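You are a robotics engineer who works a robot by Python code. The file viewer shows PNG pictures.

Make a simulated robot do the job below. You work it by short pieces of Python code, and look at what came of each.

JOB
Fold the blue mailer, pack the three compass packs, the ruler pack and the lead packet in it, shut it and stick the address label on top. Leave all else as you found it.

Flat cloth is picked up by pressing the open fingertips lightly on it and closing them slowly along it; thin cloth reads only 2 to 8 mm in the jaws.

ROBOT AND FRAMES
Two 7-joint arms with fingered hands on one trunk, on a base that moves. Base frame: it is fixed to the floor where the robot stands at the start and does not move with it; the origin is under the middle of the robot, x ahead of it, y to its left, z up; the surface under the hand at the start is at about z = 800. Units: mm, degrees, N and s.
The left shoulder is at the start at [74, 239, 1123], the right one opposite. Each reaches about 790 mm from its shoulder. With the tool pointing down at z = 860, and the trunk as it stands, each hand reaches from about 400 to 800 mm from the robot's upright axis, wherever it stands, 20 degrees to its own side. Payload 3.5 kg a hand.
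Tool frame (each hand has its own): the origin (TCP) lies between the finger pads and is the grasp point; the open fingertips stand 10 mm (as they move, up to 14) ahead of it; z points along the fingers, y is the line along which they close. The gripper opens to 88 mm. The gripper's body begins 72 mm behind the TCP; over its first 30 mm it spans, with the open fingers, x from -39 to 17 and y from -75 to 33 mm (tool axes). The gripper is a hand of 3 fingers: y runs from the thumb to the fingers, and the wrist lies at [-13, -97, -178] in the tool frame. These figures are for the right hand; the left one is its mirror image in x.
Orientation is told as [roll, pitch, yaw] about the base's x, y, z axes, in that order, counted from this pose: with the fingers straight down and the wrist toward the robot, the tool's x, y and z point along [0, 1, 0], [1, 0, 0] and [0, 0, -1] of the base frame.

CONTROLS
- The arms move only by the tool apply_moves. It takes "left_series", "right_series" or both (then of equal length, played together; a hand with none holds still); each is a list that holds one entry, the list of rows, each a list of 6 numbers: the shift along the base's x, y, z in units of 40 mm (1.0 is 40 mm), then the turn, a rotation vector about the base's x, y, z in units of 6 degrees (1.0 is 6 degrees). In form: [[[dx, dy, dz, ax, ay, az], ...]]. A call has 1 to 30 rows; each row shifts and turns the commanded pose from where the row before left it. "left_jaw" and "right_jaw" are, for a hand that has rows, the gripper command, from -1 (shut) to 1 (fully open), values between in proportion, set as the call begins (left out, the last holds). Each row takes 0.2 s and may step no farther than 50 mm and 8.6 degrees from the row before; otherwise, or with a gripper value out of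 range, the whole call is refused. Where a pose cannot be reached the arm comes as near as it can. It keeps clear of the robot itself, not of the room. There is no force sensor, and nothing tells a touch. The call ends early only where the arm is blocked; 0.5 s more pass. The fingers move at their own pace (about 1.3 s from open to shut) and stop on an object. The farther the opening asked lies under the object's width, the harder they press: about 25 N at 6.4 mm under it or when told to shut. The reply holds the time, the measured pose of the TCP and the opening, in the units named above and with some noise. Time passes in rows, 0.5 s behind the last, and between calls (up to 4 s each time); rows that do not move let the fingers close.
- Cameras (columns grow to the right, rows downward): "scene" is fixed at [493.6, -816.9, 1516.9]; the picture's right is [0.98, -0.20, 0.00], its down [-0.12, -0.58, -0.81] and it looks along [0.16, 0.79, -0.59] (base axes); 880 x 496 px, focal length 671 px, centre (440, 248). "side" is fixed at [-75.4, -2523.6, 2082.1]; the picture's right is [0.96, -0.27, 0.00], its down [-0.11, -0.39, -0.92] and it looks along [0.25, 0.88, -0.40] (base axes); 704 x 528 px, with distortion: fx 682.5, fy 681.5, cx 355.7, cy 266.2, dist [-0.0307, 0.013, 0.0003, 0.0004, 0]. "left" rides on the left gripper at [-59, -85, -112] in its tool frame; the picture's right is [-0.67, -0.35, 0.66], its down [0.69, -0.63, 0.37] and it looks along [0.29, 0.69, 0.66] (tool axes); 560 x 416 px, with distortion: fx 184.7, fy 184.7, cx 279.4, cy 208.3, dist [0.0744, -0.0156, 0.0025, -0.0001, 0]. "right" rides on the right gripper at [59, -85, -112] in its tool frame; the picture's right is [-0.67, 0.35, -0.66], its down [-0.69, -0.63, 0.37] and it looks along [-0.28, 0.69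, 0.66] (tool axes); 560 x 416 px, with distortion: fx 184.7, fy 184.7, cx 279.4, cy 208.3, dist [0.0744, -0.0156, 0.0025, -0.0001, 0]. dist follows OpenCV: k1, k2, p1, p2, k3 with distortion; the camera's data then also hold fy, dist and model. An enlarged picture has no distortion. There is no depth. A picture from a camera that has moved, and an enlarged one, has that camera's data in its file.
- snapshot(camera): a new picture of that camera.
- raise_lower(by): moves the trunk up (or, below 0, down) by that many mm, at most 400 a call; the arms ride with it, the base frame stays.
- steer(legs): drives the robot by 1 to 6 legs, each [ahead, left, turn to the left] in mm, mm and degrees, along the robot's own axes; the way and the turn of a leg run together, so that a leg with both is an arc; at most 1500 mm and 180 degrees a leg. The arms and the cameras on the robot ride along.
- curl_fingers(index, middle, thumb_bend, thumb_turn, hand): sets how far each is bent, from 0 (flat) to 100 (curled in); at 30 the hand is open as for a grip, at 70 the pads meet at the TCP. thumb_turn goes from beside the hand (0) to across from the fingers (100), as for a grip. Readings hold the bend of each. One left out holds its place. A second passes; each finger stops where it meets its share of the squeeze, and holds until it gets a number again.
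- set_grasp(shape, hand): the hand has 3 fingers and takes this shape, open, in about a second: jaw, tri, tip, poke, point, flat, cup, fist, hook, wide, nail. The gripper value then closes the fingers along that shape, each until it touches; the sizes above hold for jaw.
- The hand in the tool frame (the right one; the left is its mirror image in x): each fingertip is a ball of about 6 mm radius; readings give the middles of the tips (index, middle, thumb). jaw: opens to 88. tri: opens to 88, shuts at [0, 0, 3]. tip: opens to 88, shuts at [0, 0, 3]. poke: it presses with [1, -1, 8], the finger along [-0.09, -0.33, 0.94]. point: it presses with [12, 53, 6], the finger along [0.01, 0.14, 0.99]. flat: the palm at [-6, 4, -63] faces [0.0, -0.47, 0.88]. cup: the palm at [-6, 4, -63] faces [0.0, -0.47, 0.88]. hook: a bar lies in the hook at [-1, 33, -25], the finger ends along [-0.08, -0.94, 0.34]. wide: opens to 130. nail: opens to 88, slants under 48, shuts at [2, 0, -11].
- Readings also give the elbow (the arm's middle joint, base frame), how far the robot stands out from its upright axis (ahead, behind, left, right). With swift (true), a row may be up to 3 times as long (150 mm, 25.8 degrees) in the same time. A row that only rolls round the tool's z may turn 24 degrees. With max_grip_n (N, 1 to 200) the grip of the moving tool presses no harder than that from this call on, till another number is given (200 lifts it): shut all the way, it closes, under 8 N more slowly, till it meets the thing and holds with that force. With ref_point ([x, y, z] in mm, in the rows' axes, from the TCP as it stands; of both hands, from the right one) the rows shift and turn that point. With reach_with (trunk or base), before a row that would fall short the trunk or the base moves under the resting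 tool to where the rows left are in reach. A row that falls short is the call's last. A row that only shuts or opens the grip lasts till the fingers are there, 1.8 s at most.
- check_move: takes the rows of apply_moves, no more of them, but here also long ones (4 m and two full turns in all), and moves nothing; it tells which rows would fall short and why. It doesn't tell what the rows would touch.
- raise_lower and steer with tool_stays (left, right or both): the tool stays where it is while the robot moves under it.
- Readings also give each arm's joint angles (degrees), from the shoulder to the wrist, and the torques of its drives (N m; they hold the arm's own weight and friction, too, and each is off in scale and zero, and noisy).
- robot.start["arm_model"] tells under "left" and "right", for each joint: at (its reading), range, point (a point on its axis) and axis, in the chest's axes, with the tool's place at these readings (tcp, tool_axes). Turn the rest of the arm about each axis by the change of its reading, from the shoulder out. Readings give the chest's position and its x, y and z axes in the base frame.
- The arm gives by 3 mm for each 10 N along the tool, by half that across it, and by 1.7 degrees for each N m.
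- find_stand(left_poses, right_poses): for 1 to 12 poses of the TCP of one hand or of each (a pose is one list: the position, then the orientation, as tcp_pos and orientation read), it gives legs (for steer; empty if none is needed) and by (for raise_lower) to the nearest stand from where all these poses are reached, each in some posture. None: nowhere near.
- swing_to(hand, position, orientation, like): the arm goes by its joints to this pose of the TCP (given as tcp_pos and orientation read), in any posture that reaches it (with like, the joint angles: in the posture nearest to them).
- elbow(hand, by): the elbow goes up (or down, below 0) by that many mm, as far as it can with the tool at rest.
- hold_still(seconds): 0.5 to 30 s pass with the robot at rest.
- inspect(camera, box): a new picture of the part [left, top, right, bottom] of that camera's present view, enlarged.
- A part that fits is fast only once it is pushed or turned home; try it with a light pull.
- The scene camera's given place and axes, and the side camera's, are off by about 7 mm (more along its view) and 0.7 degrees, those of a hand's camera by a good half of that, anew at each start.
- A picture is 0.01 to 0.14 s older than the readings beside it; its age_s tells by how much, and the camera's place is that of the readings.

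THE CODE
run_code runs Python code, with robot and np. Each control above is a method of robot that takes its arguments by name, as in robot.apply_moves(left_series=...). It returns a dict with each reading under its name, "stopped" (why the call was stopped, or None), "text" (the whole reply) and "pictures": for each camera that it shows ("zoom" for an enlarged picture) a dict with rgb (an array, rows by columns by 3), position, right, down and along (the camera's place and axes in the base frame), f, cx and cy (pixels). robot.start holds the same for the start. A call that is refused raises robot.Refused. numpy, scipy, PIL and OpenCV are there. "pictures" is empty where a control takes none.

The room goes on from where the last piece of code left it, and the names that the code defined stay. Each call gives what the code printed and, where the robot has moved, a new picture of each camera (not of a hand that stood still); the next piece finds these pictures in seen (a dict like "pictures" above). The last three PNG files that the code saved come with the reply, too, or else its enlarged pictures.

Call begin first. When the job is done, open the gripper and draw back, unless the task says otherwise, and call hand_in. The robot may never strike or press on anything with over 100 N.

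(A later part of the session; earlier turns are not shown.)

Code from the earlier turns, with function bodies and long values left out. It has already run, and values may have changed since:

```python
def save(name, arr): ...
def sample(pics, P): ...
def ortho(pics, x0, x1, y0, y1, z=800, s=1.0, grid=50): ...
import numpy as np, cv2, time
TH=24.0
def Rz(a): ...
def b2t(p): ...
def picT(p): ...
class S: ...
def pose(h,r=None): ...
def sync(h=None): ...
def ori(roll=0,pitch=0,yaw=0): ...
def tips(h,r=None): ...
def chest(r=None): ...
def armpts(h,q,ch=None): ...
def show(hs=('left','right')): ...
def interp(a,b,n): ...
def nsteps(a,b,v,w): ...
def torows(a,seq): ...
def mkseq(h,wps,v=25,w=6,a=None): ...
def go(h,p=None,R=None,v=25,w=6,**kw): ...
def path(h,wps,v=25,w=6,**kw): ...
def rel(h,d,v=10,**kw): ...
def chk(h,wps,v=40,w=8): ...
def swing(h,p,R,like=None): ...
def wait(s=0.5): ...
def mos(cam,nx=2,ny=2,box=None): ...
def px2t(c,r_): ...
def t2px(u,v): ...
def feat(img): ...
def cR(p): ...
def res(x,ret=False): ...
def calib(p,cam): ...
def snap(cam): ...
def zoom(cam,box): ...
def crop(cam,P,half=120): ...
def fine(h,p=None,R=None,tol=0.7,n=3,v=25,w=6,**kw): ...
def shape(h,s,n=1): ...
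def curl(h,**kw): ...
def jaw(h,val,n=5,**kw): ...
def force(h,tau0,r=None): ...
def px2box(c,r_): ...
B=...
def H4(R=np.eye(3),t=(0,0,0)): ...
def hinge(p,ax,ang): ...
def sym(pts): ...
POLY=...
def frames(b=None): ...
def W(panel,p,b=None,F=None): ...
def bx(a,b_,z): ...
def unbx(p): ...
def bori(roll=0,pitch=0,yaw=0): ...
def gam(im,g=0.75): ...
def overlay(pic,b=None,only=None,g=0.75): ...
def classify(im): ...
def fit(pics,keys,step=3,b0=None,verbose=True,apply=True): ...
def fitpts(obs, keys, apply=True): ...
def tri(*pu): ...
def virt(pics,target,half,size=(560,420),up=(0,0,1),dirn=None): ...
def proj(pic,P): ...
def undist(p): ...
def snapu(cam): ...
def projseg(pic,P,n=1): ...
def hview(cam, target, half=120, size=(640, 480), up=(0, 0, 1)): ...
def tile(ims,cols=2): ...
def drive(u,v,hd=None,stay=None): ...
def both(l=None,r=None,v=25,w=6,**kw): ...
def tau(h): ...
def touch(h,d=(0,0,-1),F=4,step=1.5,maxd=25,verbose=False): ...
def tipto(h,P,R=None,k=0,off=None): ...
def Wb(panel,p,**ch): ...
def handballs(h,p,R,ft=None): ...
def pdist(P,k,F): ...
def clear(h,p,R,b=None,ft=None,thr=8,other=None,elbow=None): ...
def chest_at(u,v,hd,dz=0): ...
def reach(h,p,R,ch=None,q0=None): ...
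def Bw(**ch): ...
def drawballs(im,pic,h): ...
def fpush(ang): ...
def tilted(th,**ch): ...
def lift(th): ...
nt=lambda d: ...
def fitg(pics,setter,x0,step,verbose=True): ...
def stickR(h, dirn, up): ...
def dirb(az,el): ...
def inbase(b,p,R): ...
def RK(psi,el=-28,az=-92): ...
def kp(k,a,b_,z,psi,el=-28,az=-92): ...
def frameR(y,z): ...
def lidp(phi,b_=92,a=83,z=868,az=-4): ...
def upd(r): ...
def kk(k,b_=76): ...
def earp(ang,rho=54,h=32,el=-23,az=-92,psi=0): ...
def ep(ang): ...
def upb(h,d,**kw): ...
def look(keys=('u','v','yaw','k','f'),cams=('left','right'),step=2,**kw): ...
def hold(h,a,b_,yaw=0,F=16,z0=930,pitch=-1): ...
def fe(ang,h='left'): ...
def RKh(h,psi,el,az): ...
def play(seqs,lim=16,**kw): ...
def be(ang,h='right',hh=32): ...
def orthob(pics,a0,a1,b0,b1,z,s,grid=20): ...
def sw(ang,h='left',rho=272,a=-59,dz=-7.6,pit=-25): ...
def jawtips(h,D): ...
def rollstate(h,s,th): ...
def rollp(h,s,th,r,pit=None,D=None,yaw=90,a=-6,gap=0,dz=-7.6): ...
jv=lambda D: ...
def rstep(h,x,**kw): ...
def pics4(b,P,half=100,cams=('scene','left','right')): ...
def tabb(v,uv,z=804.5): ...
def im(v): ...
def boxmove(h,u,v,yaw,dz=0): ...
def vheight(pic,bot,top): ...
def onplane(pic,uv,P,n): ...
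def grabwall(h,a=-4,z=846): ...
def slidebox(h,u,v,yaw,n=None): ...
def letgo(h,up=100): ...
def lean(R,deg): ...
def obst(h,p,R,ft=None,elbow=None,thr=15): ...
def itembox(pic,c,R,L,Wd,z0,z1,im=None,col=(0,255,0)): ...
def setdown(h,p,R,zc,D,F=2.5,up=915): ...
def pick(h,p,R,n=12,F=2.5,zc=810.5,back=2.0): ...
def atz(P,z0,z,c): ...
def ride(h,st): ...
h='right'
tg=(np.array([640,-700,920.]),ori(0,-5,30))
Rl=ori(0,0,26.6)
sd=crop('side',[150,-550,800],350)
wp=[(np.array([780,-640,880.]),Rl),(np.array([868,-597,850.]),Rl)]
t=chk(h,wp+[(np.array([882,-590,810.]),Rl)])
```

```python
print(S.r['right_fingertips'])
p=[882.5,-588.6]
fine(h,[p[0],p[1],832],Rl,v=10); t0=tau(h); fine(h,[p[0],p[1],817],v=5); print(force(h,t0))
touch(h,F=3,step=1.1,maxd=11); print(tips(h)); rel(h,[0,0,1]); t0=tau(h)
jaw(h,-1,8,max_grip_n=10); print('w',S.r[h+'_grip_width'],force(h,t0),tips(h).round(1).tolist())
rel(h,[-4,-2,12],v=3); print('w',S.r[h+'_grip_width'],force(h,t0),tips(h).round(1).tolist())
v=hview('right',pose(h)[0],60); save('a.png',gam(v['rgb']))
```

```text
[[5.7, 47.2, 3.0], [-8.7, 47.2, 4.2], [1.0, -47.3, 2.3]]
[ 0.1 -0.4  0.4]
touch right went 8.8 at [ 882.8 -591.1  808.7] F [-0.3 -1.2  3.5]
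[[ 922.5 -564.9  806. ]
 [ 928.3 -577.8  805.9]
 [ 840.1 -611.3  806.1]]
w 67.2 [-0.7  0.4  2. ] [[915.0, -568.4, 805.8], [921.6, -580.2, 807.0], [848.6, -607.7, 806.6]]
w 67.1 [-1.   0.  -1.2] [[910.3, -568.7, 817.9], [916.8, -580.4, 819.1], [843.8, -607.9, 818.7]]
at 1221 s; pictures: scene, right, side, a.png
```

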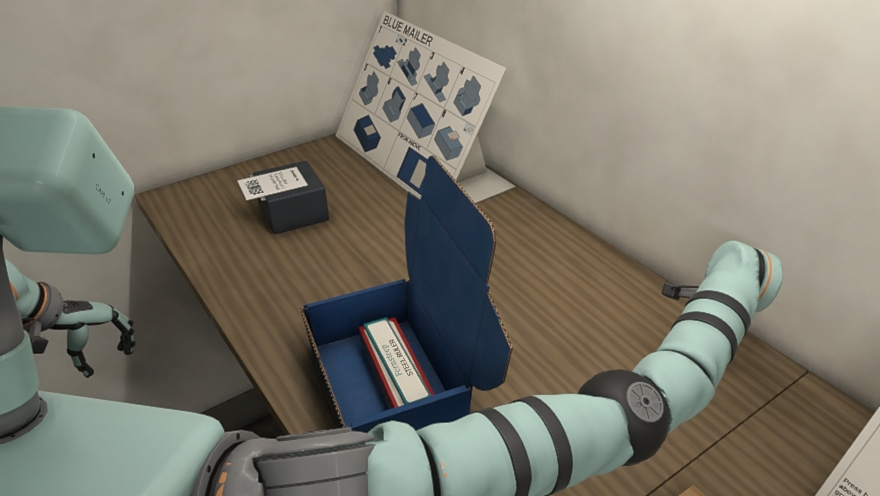

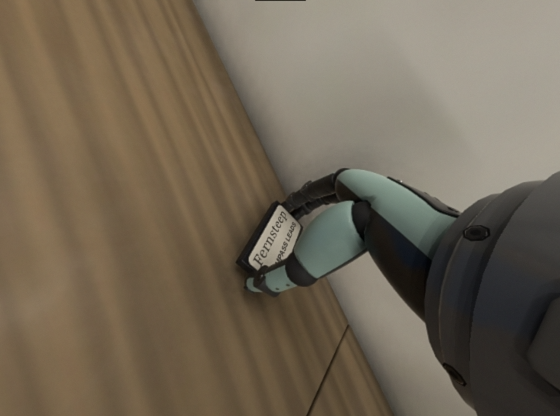

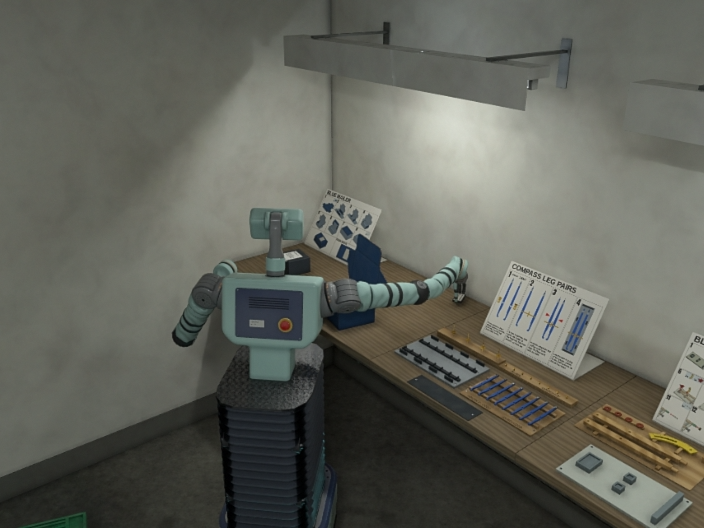

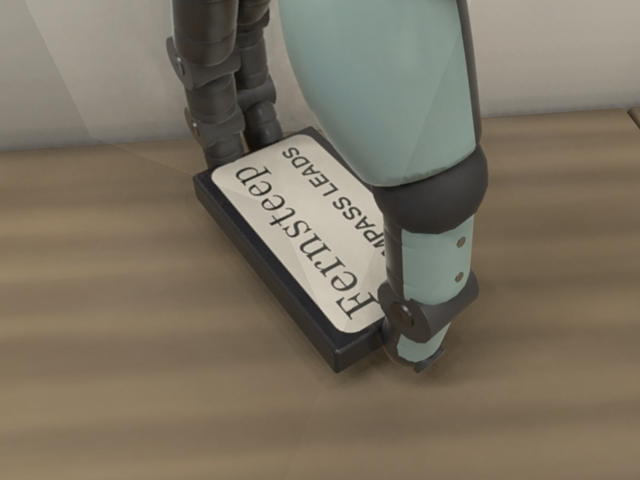

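```python
path(h,[(np.array([780,-640,870.]),None),(np.array([640,-700,915.]),ori(0,0,30))],v=16)
upd(robot.raise_lower(by=60,tool_stays='right')); sync(); show()
if pose('left')[0][2]<925:
    p,R=S.cmd['left']; tg=(np.array([p[0],p[1],940.]),R); print(chk('left',[tg])[:200])
```

```text
left [ 133.4 -125.5  895.4] [-2.   3.  19.2]  err [0. 0. 0.] 0.0 w 44.7 bend [49.0, 50.0, 51.0, 100.0] q [38, 72, -30, 139, 81, -86, 71]
right [ 638.3 -697.1  914.9] [-0.2  0.1 29.7]  err [0. 0. 0.] 0.0 w 65.9 bend [39.0, 39.0, 41.0, 99.0] q [-29, 73, 41, 110, 90, -71, 38]
every row is in reach
left fingertips at the last pose, as now bent (base frame): [[196.0, -45.0, 937.0], [186.0, -34.0, 936.0], [152.0, -80.0, 940.0]]
at 1227 s; pictures: scene, right, left, side
```

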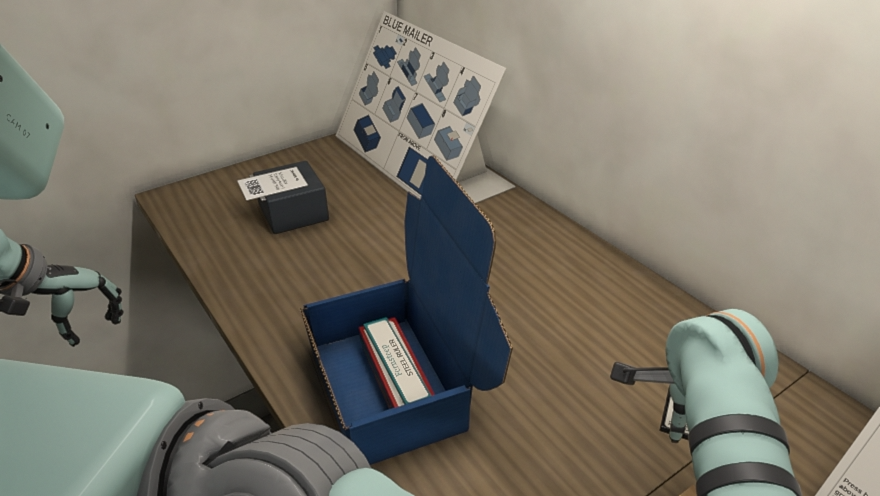

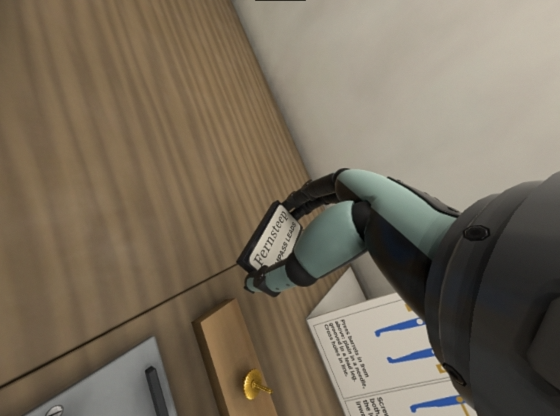

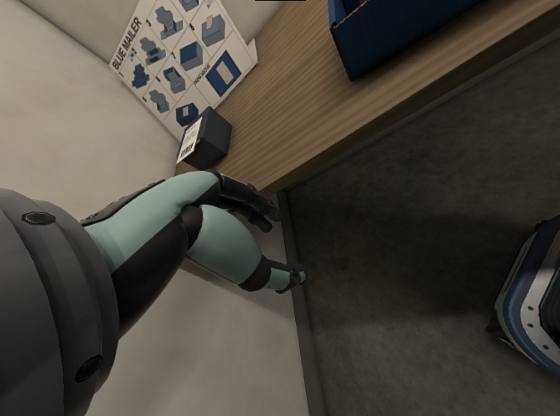

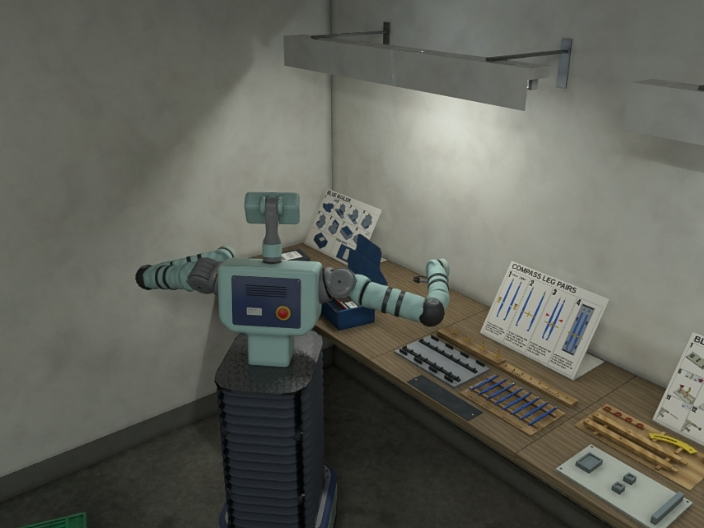

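```python
def drive(u,v,hd=None,stay=None):
    x,y,h_=S.r['robot x, y, heading']; cur=b2t([x,y,0]); th=0. if hd is None else float(hd+TH-h_)
    d=(np.array([u,v,0])-cur)@Rz(h_-TH+th/2)/np.sinc(th/360)
    kw={} if stay is None else dict(tool_stays=stay)
    r=upd(robot.steer(legs=[[float(d[0]),float(d[1]),th]],**kw))
    x,y,h_=S.r['robot x, y, heading']; print('robot',b2t([x,y,0])[:2],round(h_-TH,1)); sync(); return r
go('left',[120,-100,945],ori(0,-3,15))
drive(-55,-520,20,stay='right')
tg=(np.array([450,-700,925.]),ori(0,0,55)); print(chk(h,[tg])[:100], clear(h,*tg,thr=40),obst(h,*tg,thr=40)); go(h,*tg,v=18,w=5)
for st in [(-60,-420,0),(-45,-260,-14)]:
    p,R=ride('left',st); print(st,p.round(0),clear('left',p,R,thr=40),obst('left',p,R,thr=40))
drive(-60,-420,0,stay='right')
tg=(np.array([370,-600,925.]),bori(0,0,88)); print(chk(h,[tg])[:100], clear(h,*tg,thr=40),obst(h,*tg,thr=40)); go(h,*tg,v=18,w=5)
drive(-40,-265,-14,stay='right'); show()
ps=look(('u','v','yaw','k','f')); save('a.png',tile([overlay(p) for p in ps]))
```

```text
robot [ -55.7 -515.6] 19.3
every row is in reach
right fingertips at the last pose, as now bent (base frame): [[698.0, -417.0,  {} {}
(-60, -420, 0) [ 349. -196.  947.] {} {}
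(-45, -260, -14) [ 406. -141.  947.] {} {}
robot [ -58.4 -422.7] 0.1
every row is in reach
right fingertips at the last pose, as now bent (base frame): [[572.0, -359.0,  {} {}
robot [ -44.  -261.9] -14.6
left [ 411.9 -144.9  945.6] [ -0.1  -3.  -43. ]  err [0. 0. 0.] 0.0 w 44.7 bend [49.0, 50.0, 51.0, 100.0] q [33, 83, -18, 140, 87, -75, 59]
right [ 368.  -603.   922.1] [ 0.   0.2 73. ]  err [0. 0. 0.] 0.0 w 66.2 bend [39.0, 39.0, 41.0, 99.0] q [50, 64, -28, 101, 132, -96, -20]
fit {'u': 440.4, 'v': -371.5, 'yaw': -14.7, 'k': 85.5, 'f': 85.4} 12961
at 1245 s; pictures: scene, right, left, side, a.png
```

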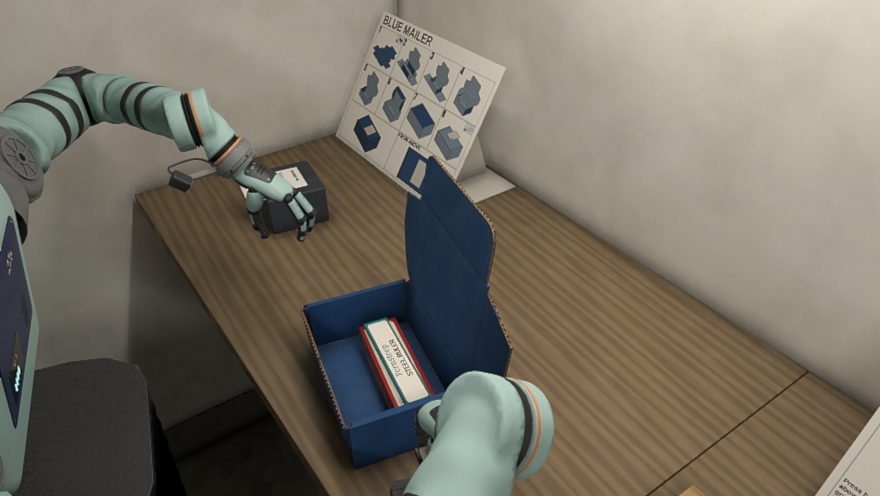

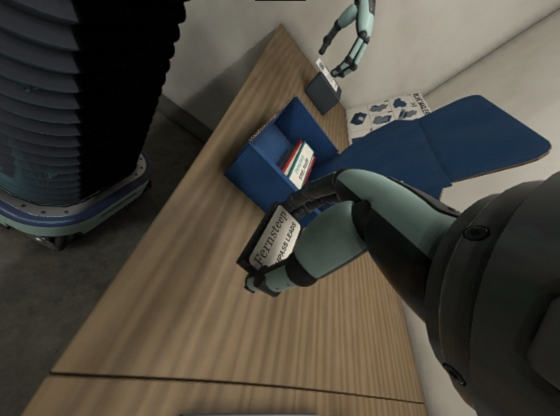

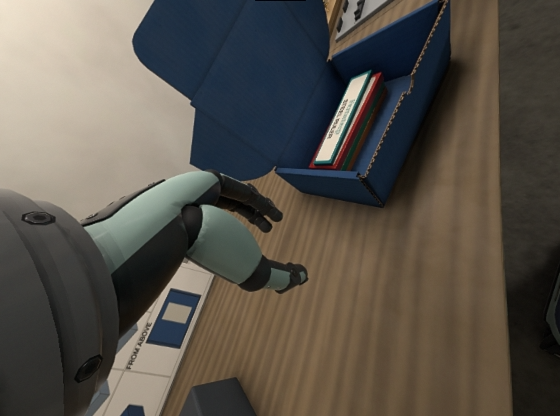

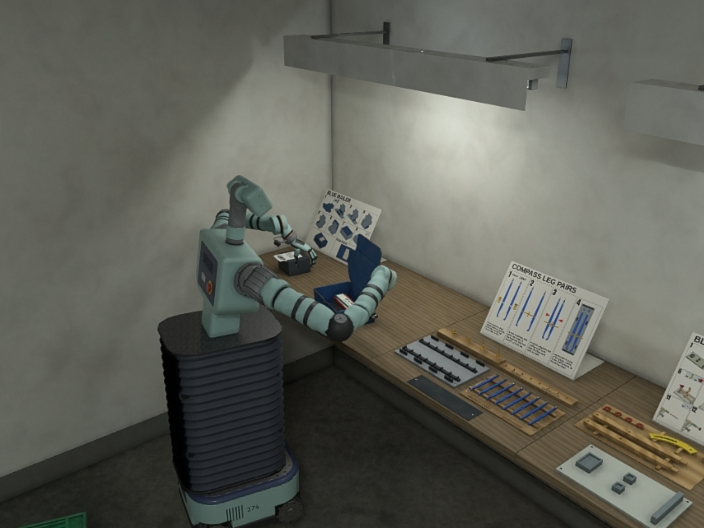

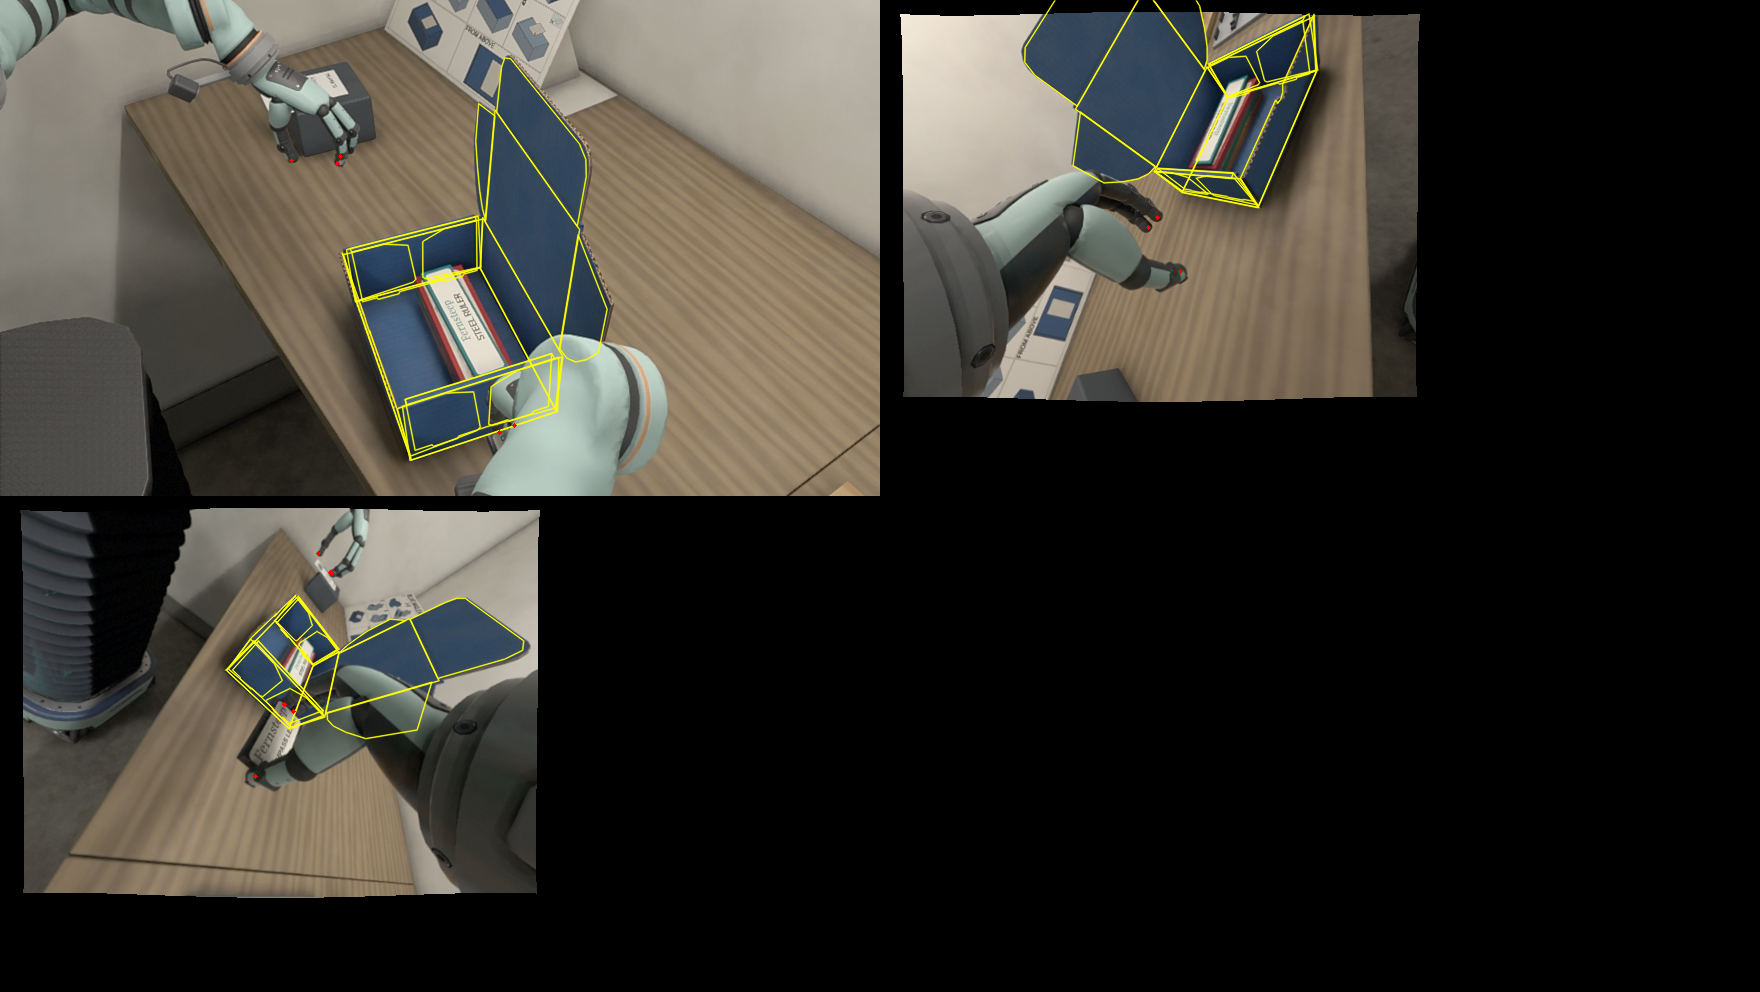

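```python
B.update(u=439.5,v=-371.3)
R=bori(0,0,90)
print(clear(h,bx(-35,0,813),R,thr=15,other=S.cmd['left']))
path(h,[(bx(-35,-100,920),R),(bx(-35,0,910),R)],v=16,w=5); fine(h,bx(-35,0,880),v=10)
ms=mos('right',2,2); p,_=pose(h); print(unbx(p))
save('a.png',tile([orthob(ms,-100,100,-130,130,803.2,3),orthob(ms,-100,100,-130,130,p[2]-1.5,3)]))
save('b.png',crop('scene',p,90)['rgb'])
```

```text
{'idx-base': 11, 'idxT-base': 1, 'mid-base': 12, 'midT-base': 1, 'thb-base': 13, 'thbT-base': 1, 'idx-table': 14, 'idxT-table': 4, 'midT-table': 4, 'thbT-table': 4}
[-34.7   0.4 880.3]
at 1252 s; pictures: scene, right, side, a.png, b.png
```

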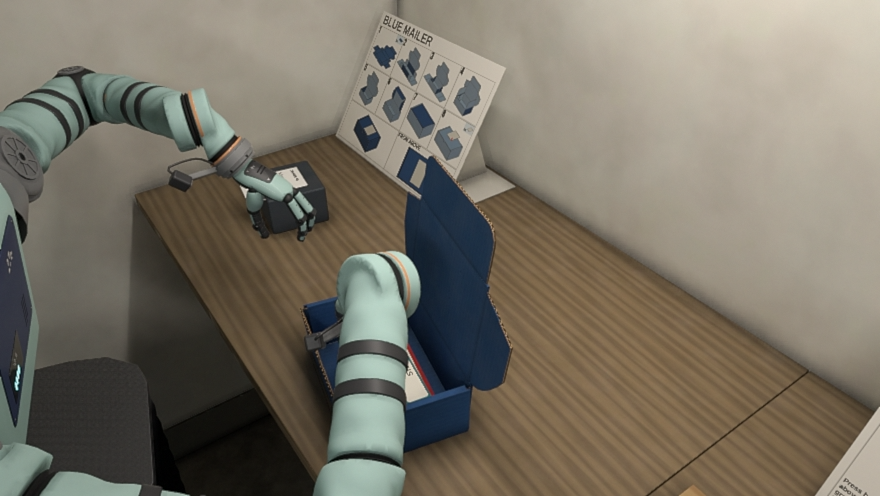

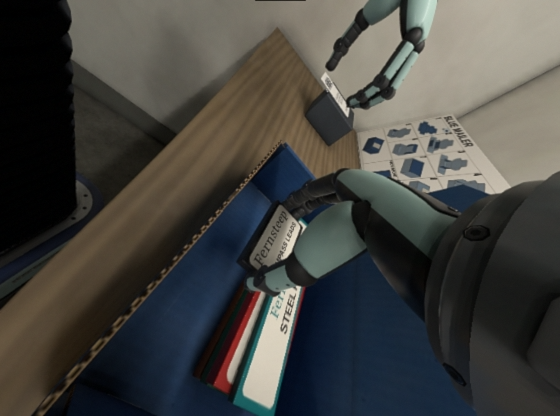

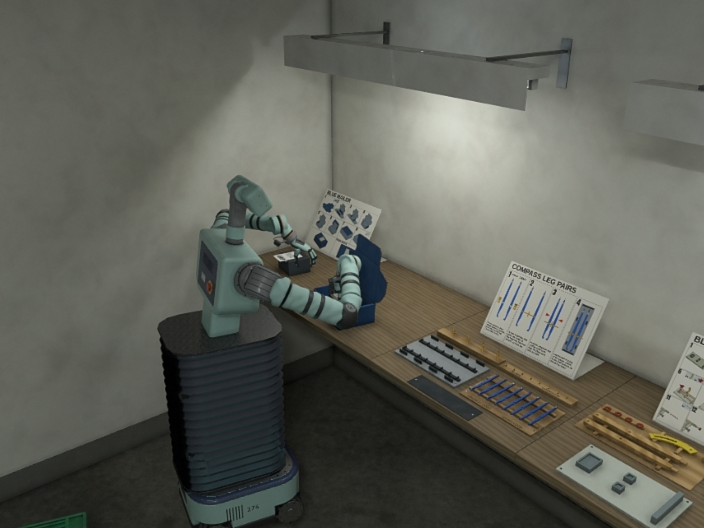

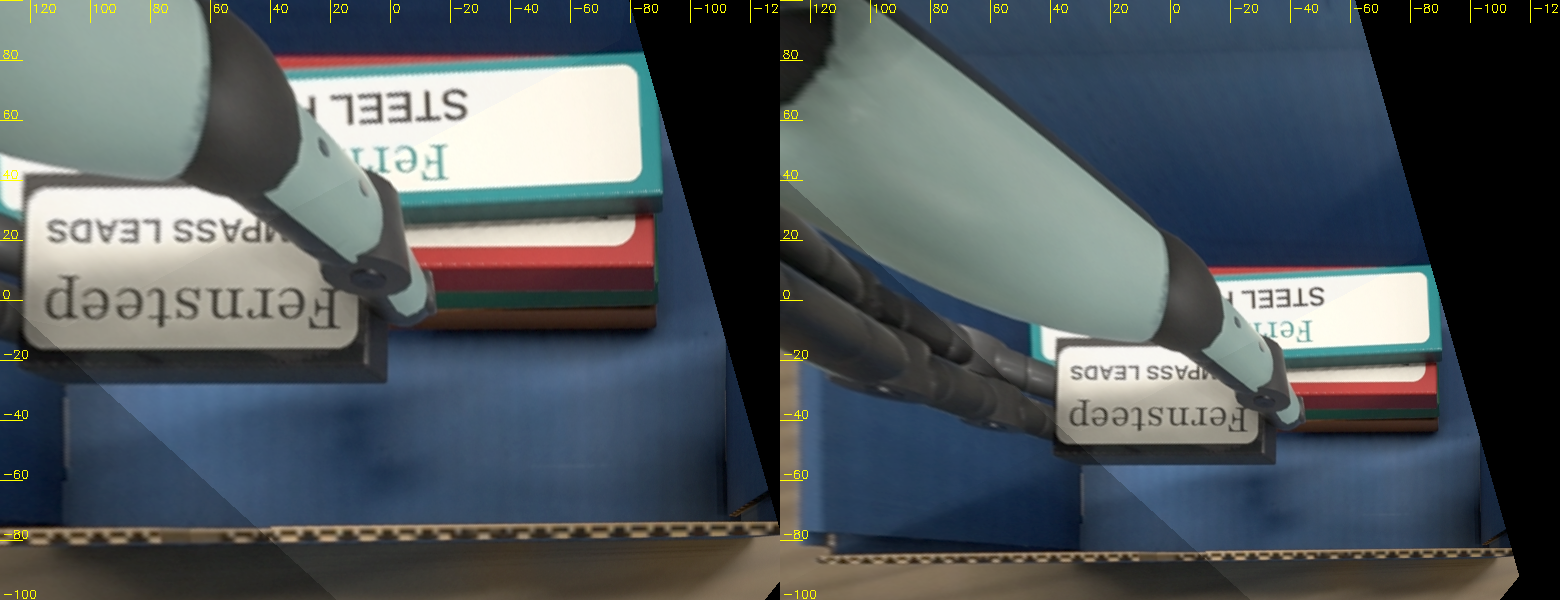

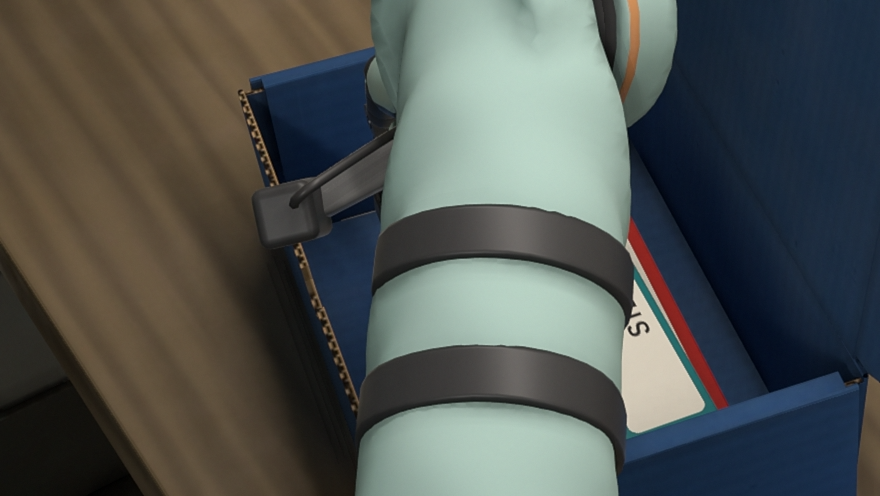

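```python
setdown(h,bx(-38.5,0,0),R,812.5,92,up=920)
path(h,[(bx(-40,-60,930),None),(bx(-60,-220,950),None)])
s1=crop('scene',bx(0,0,840),120); save('b.png',gam(s1['rgb']))
cd=crop('scene',[830,140,930],190); save('c.png',cd['rgb'])
```

```text
touch right went 6.0 at [ 401.4 -361.7  812.3] F [0.7 0.9 3.1]
[array([-44.,  46., 809.]), array([-31.,  48., 809.]), array([-39., -47., 809.])]
at 1265 s; pictures: scene, right, side, b.png, c.png
```

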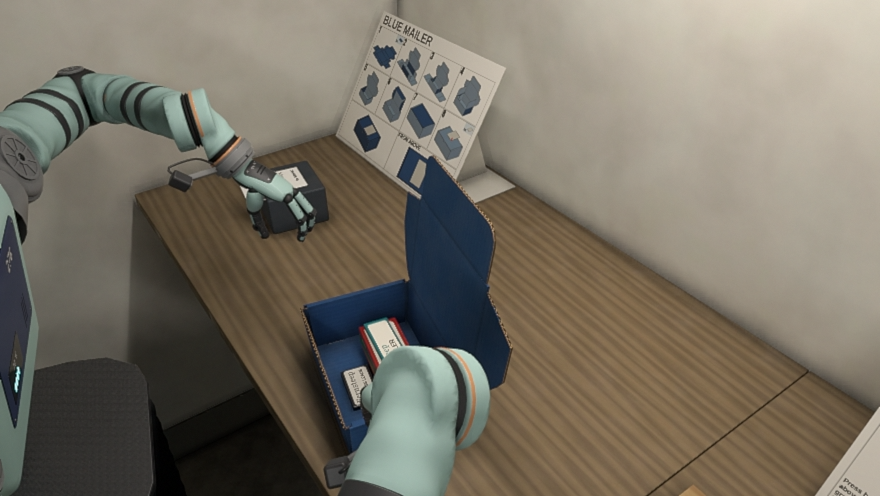

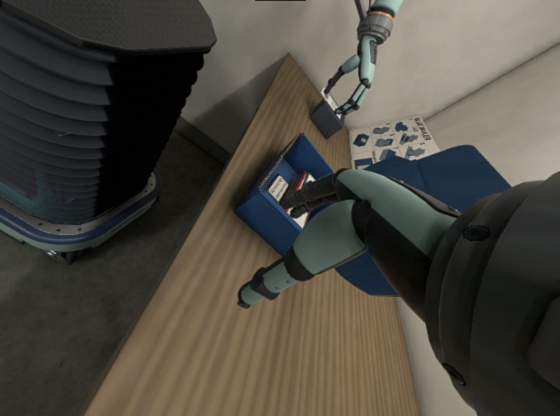

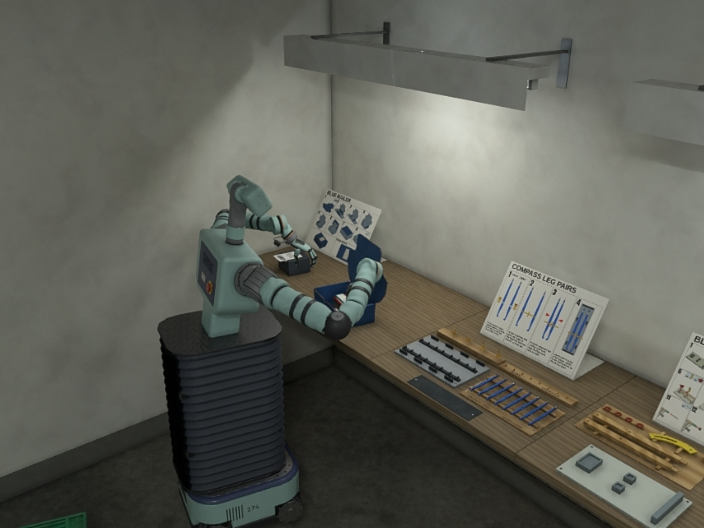

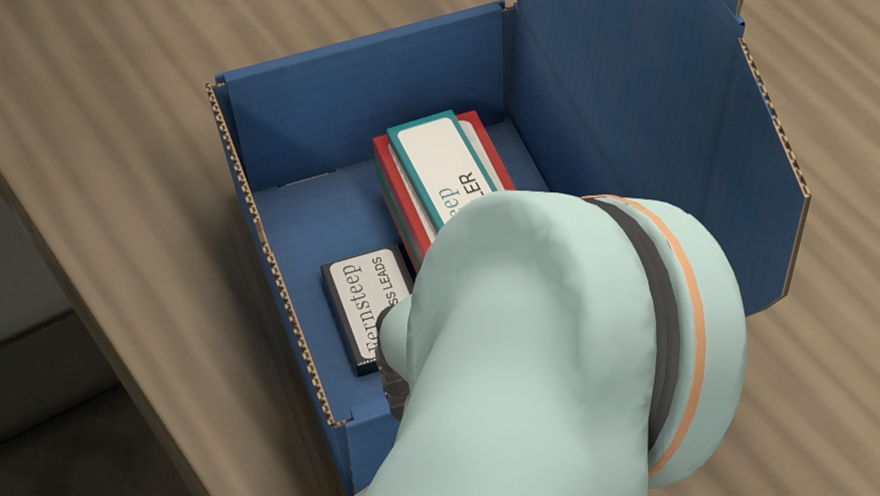

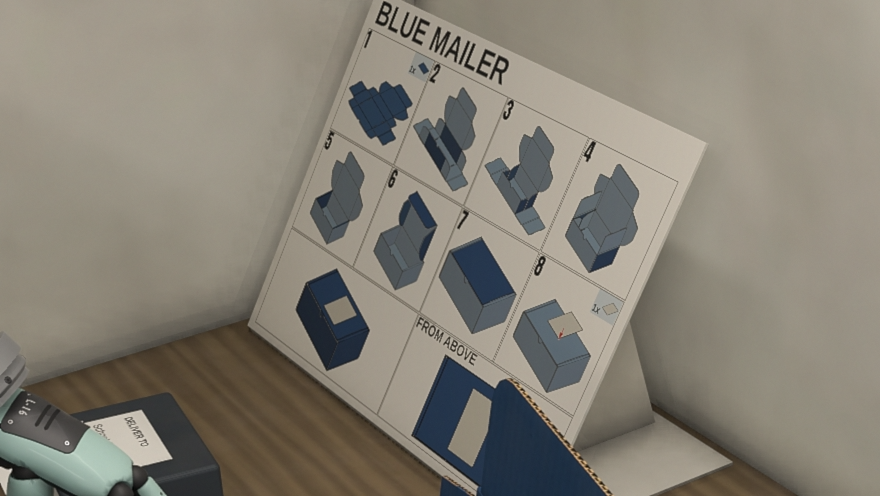

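```python
zs=[zoom('scene',[l,t,l+100,t+56]) for l in (330,420) for t in (10,60,110,160)]
Pc0=np.array([759.3,-69.1,800]); eu=np.array([3.4,419.7,0]); eu/=np.linalg.norm(eu); ev=np.array([906.5,-70.3,1061.3])-Pc0; ev/=np.linalg.norm(ev)
X,Y=np.meshgrid(np.arange(420,0,-0.35),np.arange(200,0,-0.35))
img=sample(zs,Pc0+X[...,None]*eu+Y[...,None]*ev); save('a.png',gam(img))
ims=[crop('scene',W('lid',[303,s*105]),30)['rgb'] for s in (1,-1)]+[crop('scene',W('lid',[156,s*105]),30)['rgb'] for s in (1,-1)]
save('b.png',gam(tile(ims),0.6)); print(POLY['lid'],POLY['tuck'],POLY['f'],POLY['k'])
```

```text
[(154.4, 107), (303, 107), (303, -107), (154.4, -107)] [(303, 102), (356, 102), (369.6, 96.4), (375.9, 81.6), (375.9, -81.6), (369.6, -96.4), (356, -102), (303, -102)] [(-76.3, 115.2), (-154.8, 115.2), (-154.8, 11), (-147, 8), (-144, 0), (-144, 0), (-147, -8), (-154.8, -11), (-154.8, -115.2), (-76.3, -115.2)] [(76.3, 115.2), (154.4, 115.2), (154.4, -115.2), (76.3, -115.2)]
at 1265 s; pictures: a.png, b.png
```

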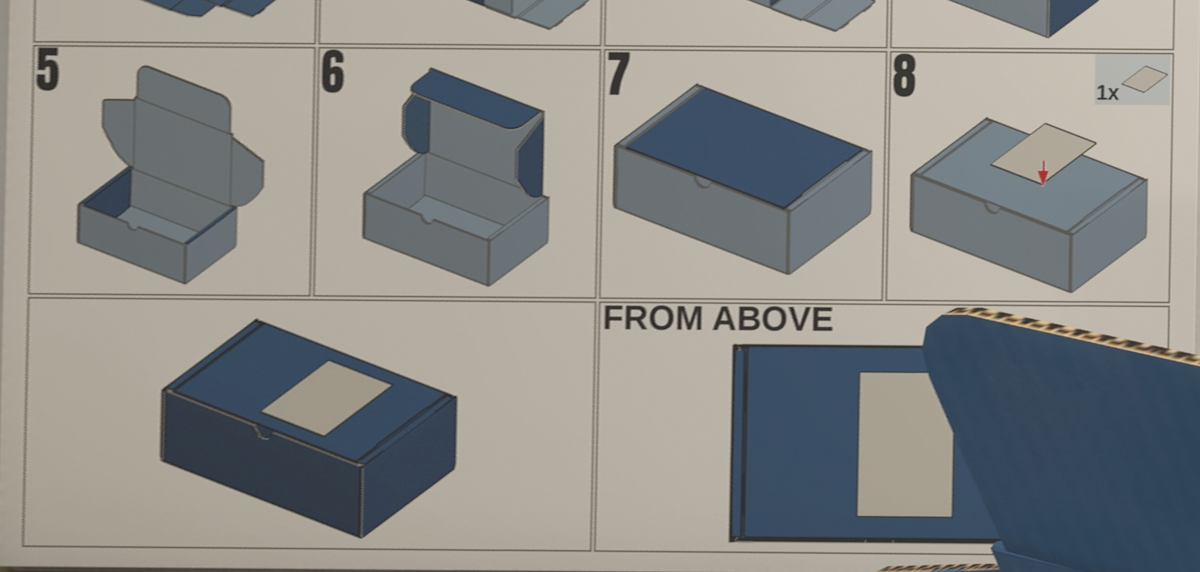

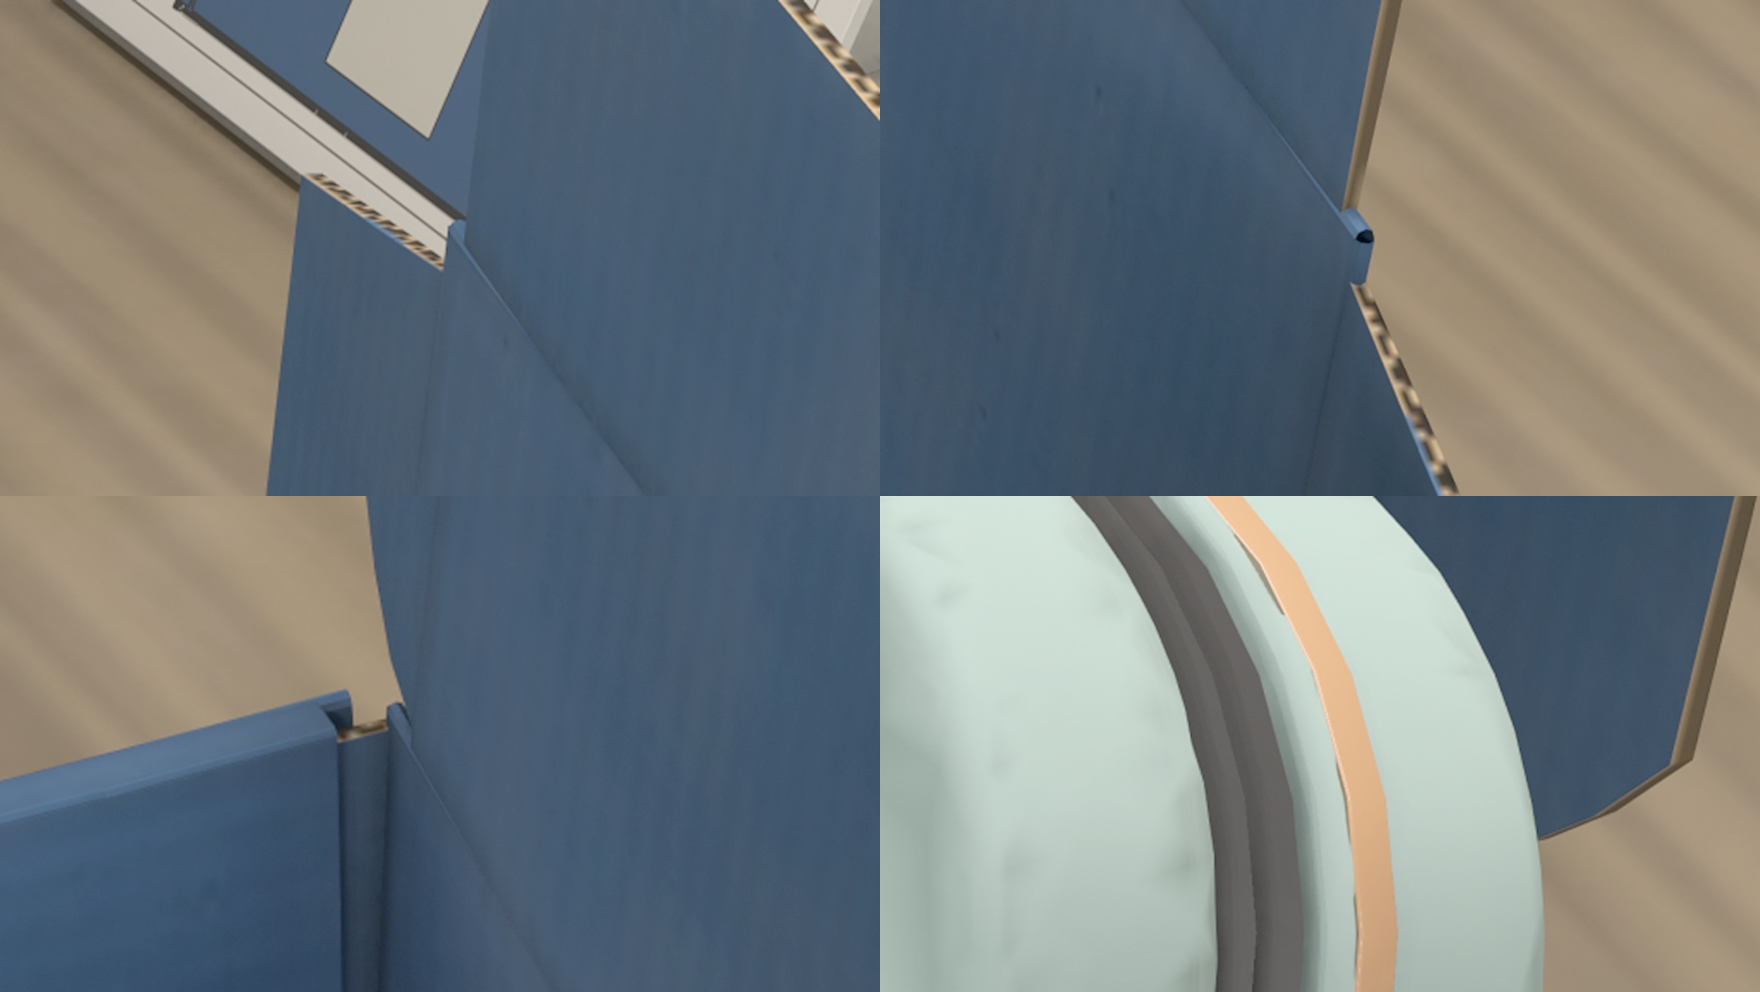

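```python
SHUT={'right':[[5,6,3],[-9,6,3],[0,-7,3]],'left':[[-5,6,3],[9,6,3],[0,-7,3]]}
def holdp(h,z=812,b_=58): s=1 if h=='left' else -1; return bx(-43,s*b_,z),bori(0,4,-s*90)
print(clear('left',*holdp('left'),ft=SHUT['left'],thr=12),reach('left',*holdp('left'))[:2])
def tuckp(lid,th,beta=17,r=24,b_=-50):
    b=Bw(lid=lid,tuck=th); psi=b['k']-90+lid+th
    R=bori(0,-(psi+beta),0); P=W('tuck',[303+r,b_,0],b)
    return P-R@np.array([-1.5,0,3]),R,b
for dz in (0,100):
  ch=chest_at(-44,-262,-14.6,dz); q0=S.r['right_joint angles']; print('trunk',dz)
  for lid,th,be in [(-2,0,5),(-2,0,17),(-6,20,17),(-10,45,17),(-13,65,17),(-14,82,17)]:
    p,R,b=tuckp(lid,th,be); q=reach('right',p,R,ch,q0=q0); q0=q[0]
    print(lid,th,unbx(p).round(0),q[:2],q[2].round(0),clear('right',p,R,b=b,ft=SHUT['right'],thr=12,other=(*holdp('left'),SHUT['left']),elbow=q[2]))
```

```text
{'idx-base': 5, 'idxT-base': -1, 'mid-base': 4, 'midT-base': -1, 'thb-base': 10, 'thbT-base': 0, 'idx-table': 9, 'idxT-table': 3, 'mid-table': 7, 'midT-table': 3, 'thbT-table': 3} ([54, 43, -47, 102, 103, -83, -10], 0.0)
trunk 0
-2 0 [ 102.  -48. 1054.] ([99, 38, -61, 85, 96, -108, 101], 0.1) [ 250. -644. 1168.] {'idx-tuck': 6, 'idxT-tuck': -2, 'mid-tuck': 10, 'midT-tuck': -2, 'thb-tuck': 9, 'thbT-tuck': -1, 'palm-tuck': 8}
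-2 0 [ 101.  -48. 1054.] ([97, 41, -63, 96, 83, -106, 108], 0.1) [ 243. -660. 1160.] {'idx-tuck': 1, 'idxT-tuck': -2, 'mid-tuck': 5, 'midT-tuck': -2, 'thb-tuck': 10, 'thbT-tuck': -1, 'palm-tuck': 7}
-6 20 [ 104.  -48. 1052.] ([94, 42, -67, 106, 63, -105, 116], 0.0) [ 237. -671. 1142.] {'idx-tuck': 1, 'idxT-tuck': -2, 'mid-tuck': 5, 'midT-tuck': -2, 'thb-tuck': 10, 'thbT-tuck': -1, 'palm-tuck': 7}
-10 45 [ 105.  -48. 1046.] ([88, 42, -74, 113, 36, -109, 128], 0.0) [ 234. -676. 1111.] {'idx-tuck': 1, 'idxT-tuck': -2, 'mid-tuck': 5, 'midT-tuck': -2, 'thb-tuck': 10, 'thbT-tuck': -1, 'palm-tuck': 7}
-13 65 [ 107.  -48. 1039.] ([84, 39, -82, 111, 13, -112, 136], 0.0) [ 233. -671. 1083.] {'idx-tuck': 1, 'idxT-tuck': -2, 'mid-tuck': 5, 'midT-tuck': -2, 'thb-tuck': 10, 'thbT-tuck': -1, 'palm-tuck': 7}
-14 82 [ 105.  -48. 1032.] ([81, 36, -88, 103, -5, -117, 145], 0.0) [ 233. -660. 1055.] {'idx-tuck': 1, 'idxT-tuck': -2, 'mid-tuck': 5, 'midT-tuck': -2, 'thb-tuck': 10, 'thbT-tuck': -1, 'palm-tuck': 7}
trunk 100
-2 0 [ 102.  -48. 1054.] ([84, 33, -57, 88, 80, -106, 100], 0.0) [ 247. -646. 1184.] {'idx-tuck': 6, 'idxT-tuck': -2, 'mid-tuck': 10, 'midT-tuck': -2, 'thb-tuck': 9, 'thbT-tuck': -1, 'palm-tuck': 8}
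-2 0 [ 101.  -48. 1054.] ([81, 35, -60, 98, 66, -104, 106], 0.1) [ 238. -659. 1170.] {'idx-tuck': 1, 'idxT-tuck': -2, 'mid-tuck': 5, 'midT-tuck': -2, 'thb-tuck': 10, 'thbT-tuck': -1, 'palm-tuck': 7}
-6 20 [ 104.  -48. 1052.] ([77, 36, -64, 105, 45, -103, 114], 0.0) [ 228. -667. 1149.] {'idx-tuck': 1, 'idxT-tuck': -2, 'mid-tuck': 5, 'midT-tuck': -2, 'thb-tuck': 10, 'thbT-tuck': -1, 'palm-tuck': 7}
-10 45 [ 105.  -48. 1046.] ([72, 35, -73, 107, 16, -103, 124], 0.1) [ 216. -667. 1119.] {'idx-tuck': 1, 'idxT-tuck': -2, 'mid-tuck': 5, 'midT-tuck': -2, 'thb-tuck': 10, 'thbT-tuck': -1, 'palm-tuck': 7}
-13 65 [ 107.  -48. 1039.] ([69, 33, -80, 101, -6, -105, 135], 0.0) [ 210. -658. 1095.] {'idx-tuck': 1, 'idxT-tuck': -2, 'mid-tuck': 5, 'midT-tuck': -2, 'thb-tuck': 10, 'thbT-tuck': -1, 'palm-tuck': 7}
-14 82 [ 105.  -48. 1032.] ([66, 28, -85, 89, -24, -110, 147], 0.0) [ 206. -639. 1072.] {'idx-tuck': 1, 'idxT-tuck': -2, 'mid-tuck': 5, 'midT-tuck': -2, 'thb-tuck': 10, 'thbT-tuck': -1, 'palm-tuck': 7}
at 1265 s; pictures: none, as the robot has not moved
```

```python
def tuckp(lid,th,beta=17,r=24,b_=50):
    b=Bw(lid=lid,tuck=th); psi=b['k']-90+lid+th
    R=bori(0,-(psi+beta),0); P=W('tuck',[303+r,b_,0],b)
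    return P-R@np.array([1.5,0,3]),R,b
def holdfloor(h,F=18):
    jaw(h,-1,6,max_grip_n=14)
    p,R=holdp(h,925); go(h,p,R); go(h,holdp(h,850)[0],None,v=18); fine(h,holdp(h,819)[0],v=10); return touch(h,F=F,step=2)
holdfloor('right')
h='left'; jaw(h,jv(60),3)
p,R,b=tuckp(-2,0,8); up=W('tuck',[400,50,0],b)-W('tuck',[300,50,0],b); up/=100
wp=[(bx(0,170,1060),bori(0,-2,-15)),(bx(20,90,1125),R),(p+up*75,R)]
print(chk(h,wp)[:150])
for x in wp: print(clear(h,*x,thr=15,other=S.cmd['right']))
path(h,wp); show()
ps=[crop('scene',bx(60,0,1000),170),snapu('left'),snapu('right')]
fit(ps,['k','lid','tuck','dL','dR'],step=2)
save('a.png',tile([overlay(x) for x in ps]))
```

```text
touch right went 16 at [ 385.2 -412.5  812.6] F [-3.6  2.4 21.6]
every row is in reach
left fingertips at the last pose, as now bent (base frame): [[684.0, -96.0, 1127.0], [683.0, -81.0, 1127.0], [625.0, -100.0, 112
{}
{}
{}
left [ 558.3 -353.1 1131.3] [  0.2  -1.3 -14.7]  err [-0.2 -0.7  2.8] 0.3 w 46.8 bend [49.0, 48.0, 49.0, 100.0] q [104, 41, -52, 82, 101, -117, 97]
right [ 385.2 -412.9  812.6] [ 0.   3.6 75.5]  err [1.  1.5 9.9] 0.4 w 0.0 bend [71.0, 72.0, 70.0, 100.0] q [55, 38, -47, 102, 99, -85, -5]
fit {'k': 84.9, 'lid': -1.9, 'tuck': 0.0, 'dL': -5.8, 'dR': 2.1} 26533
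at 1285 s; pictures: scene, right, left, side, a.png
```

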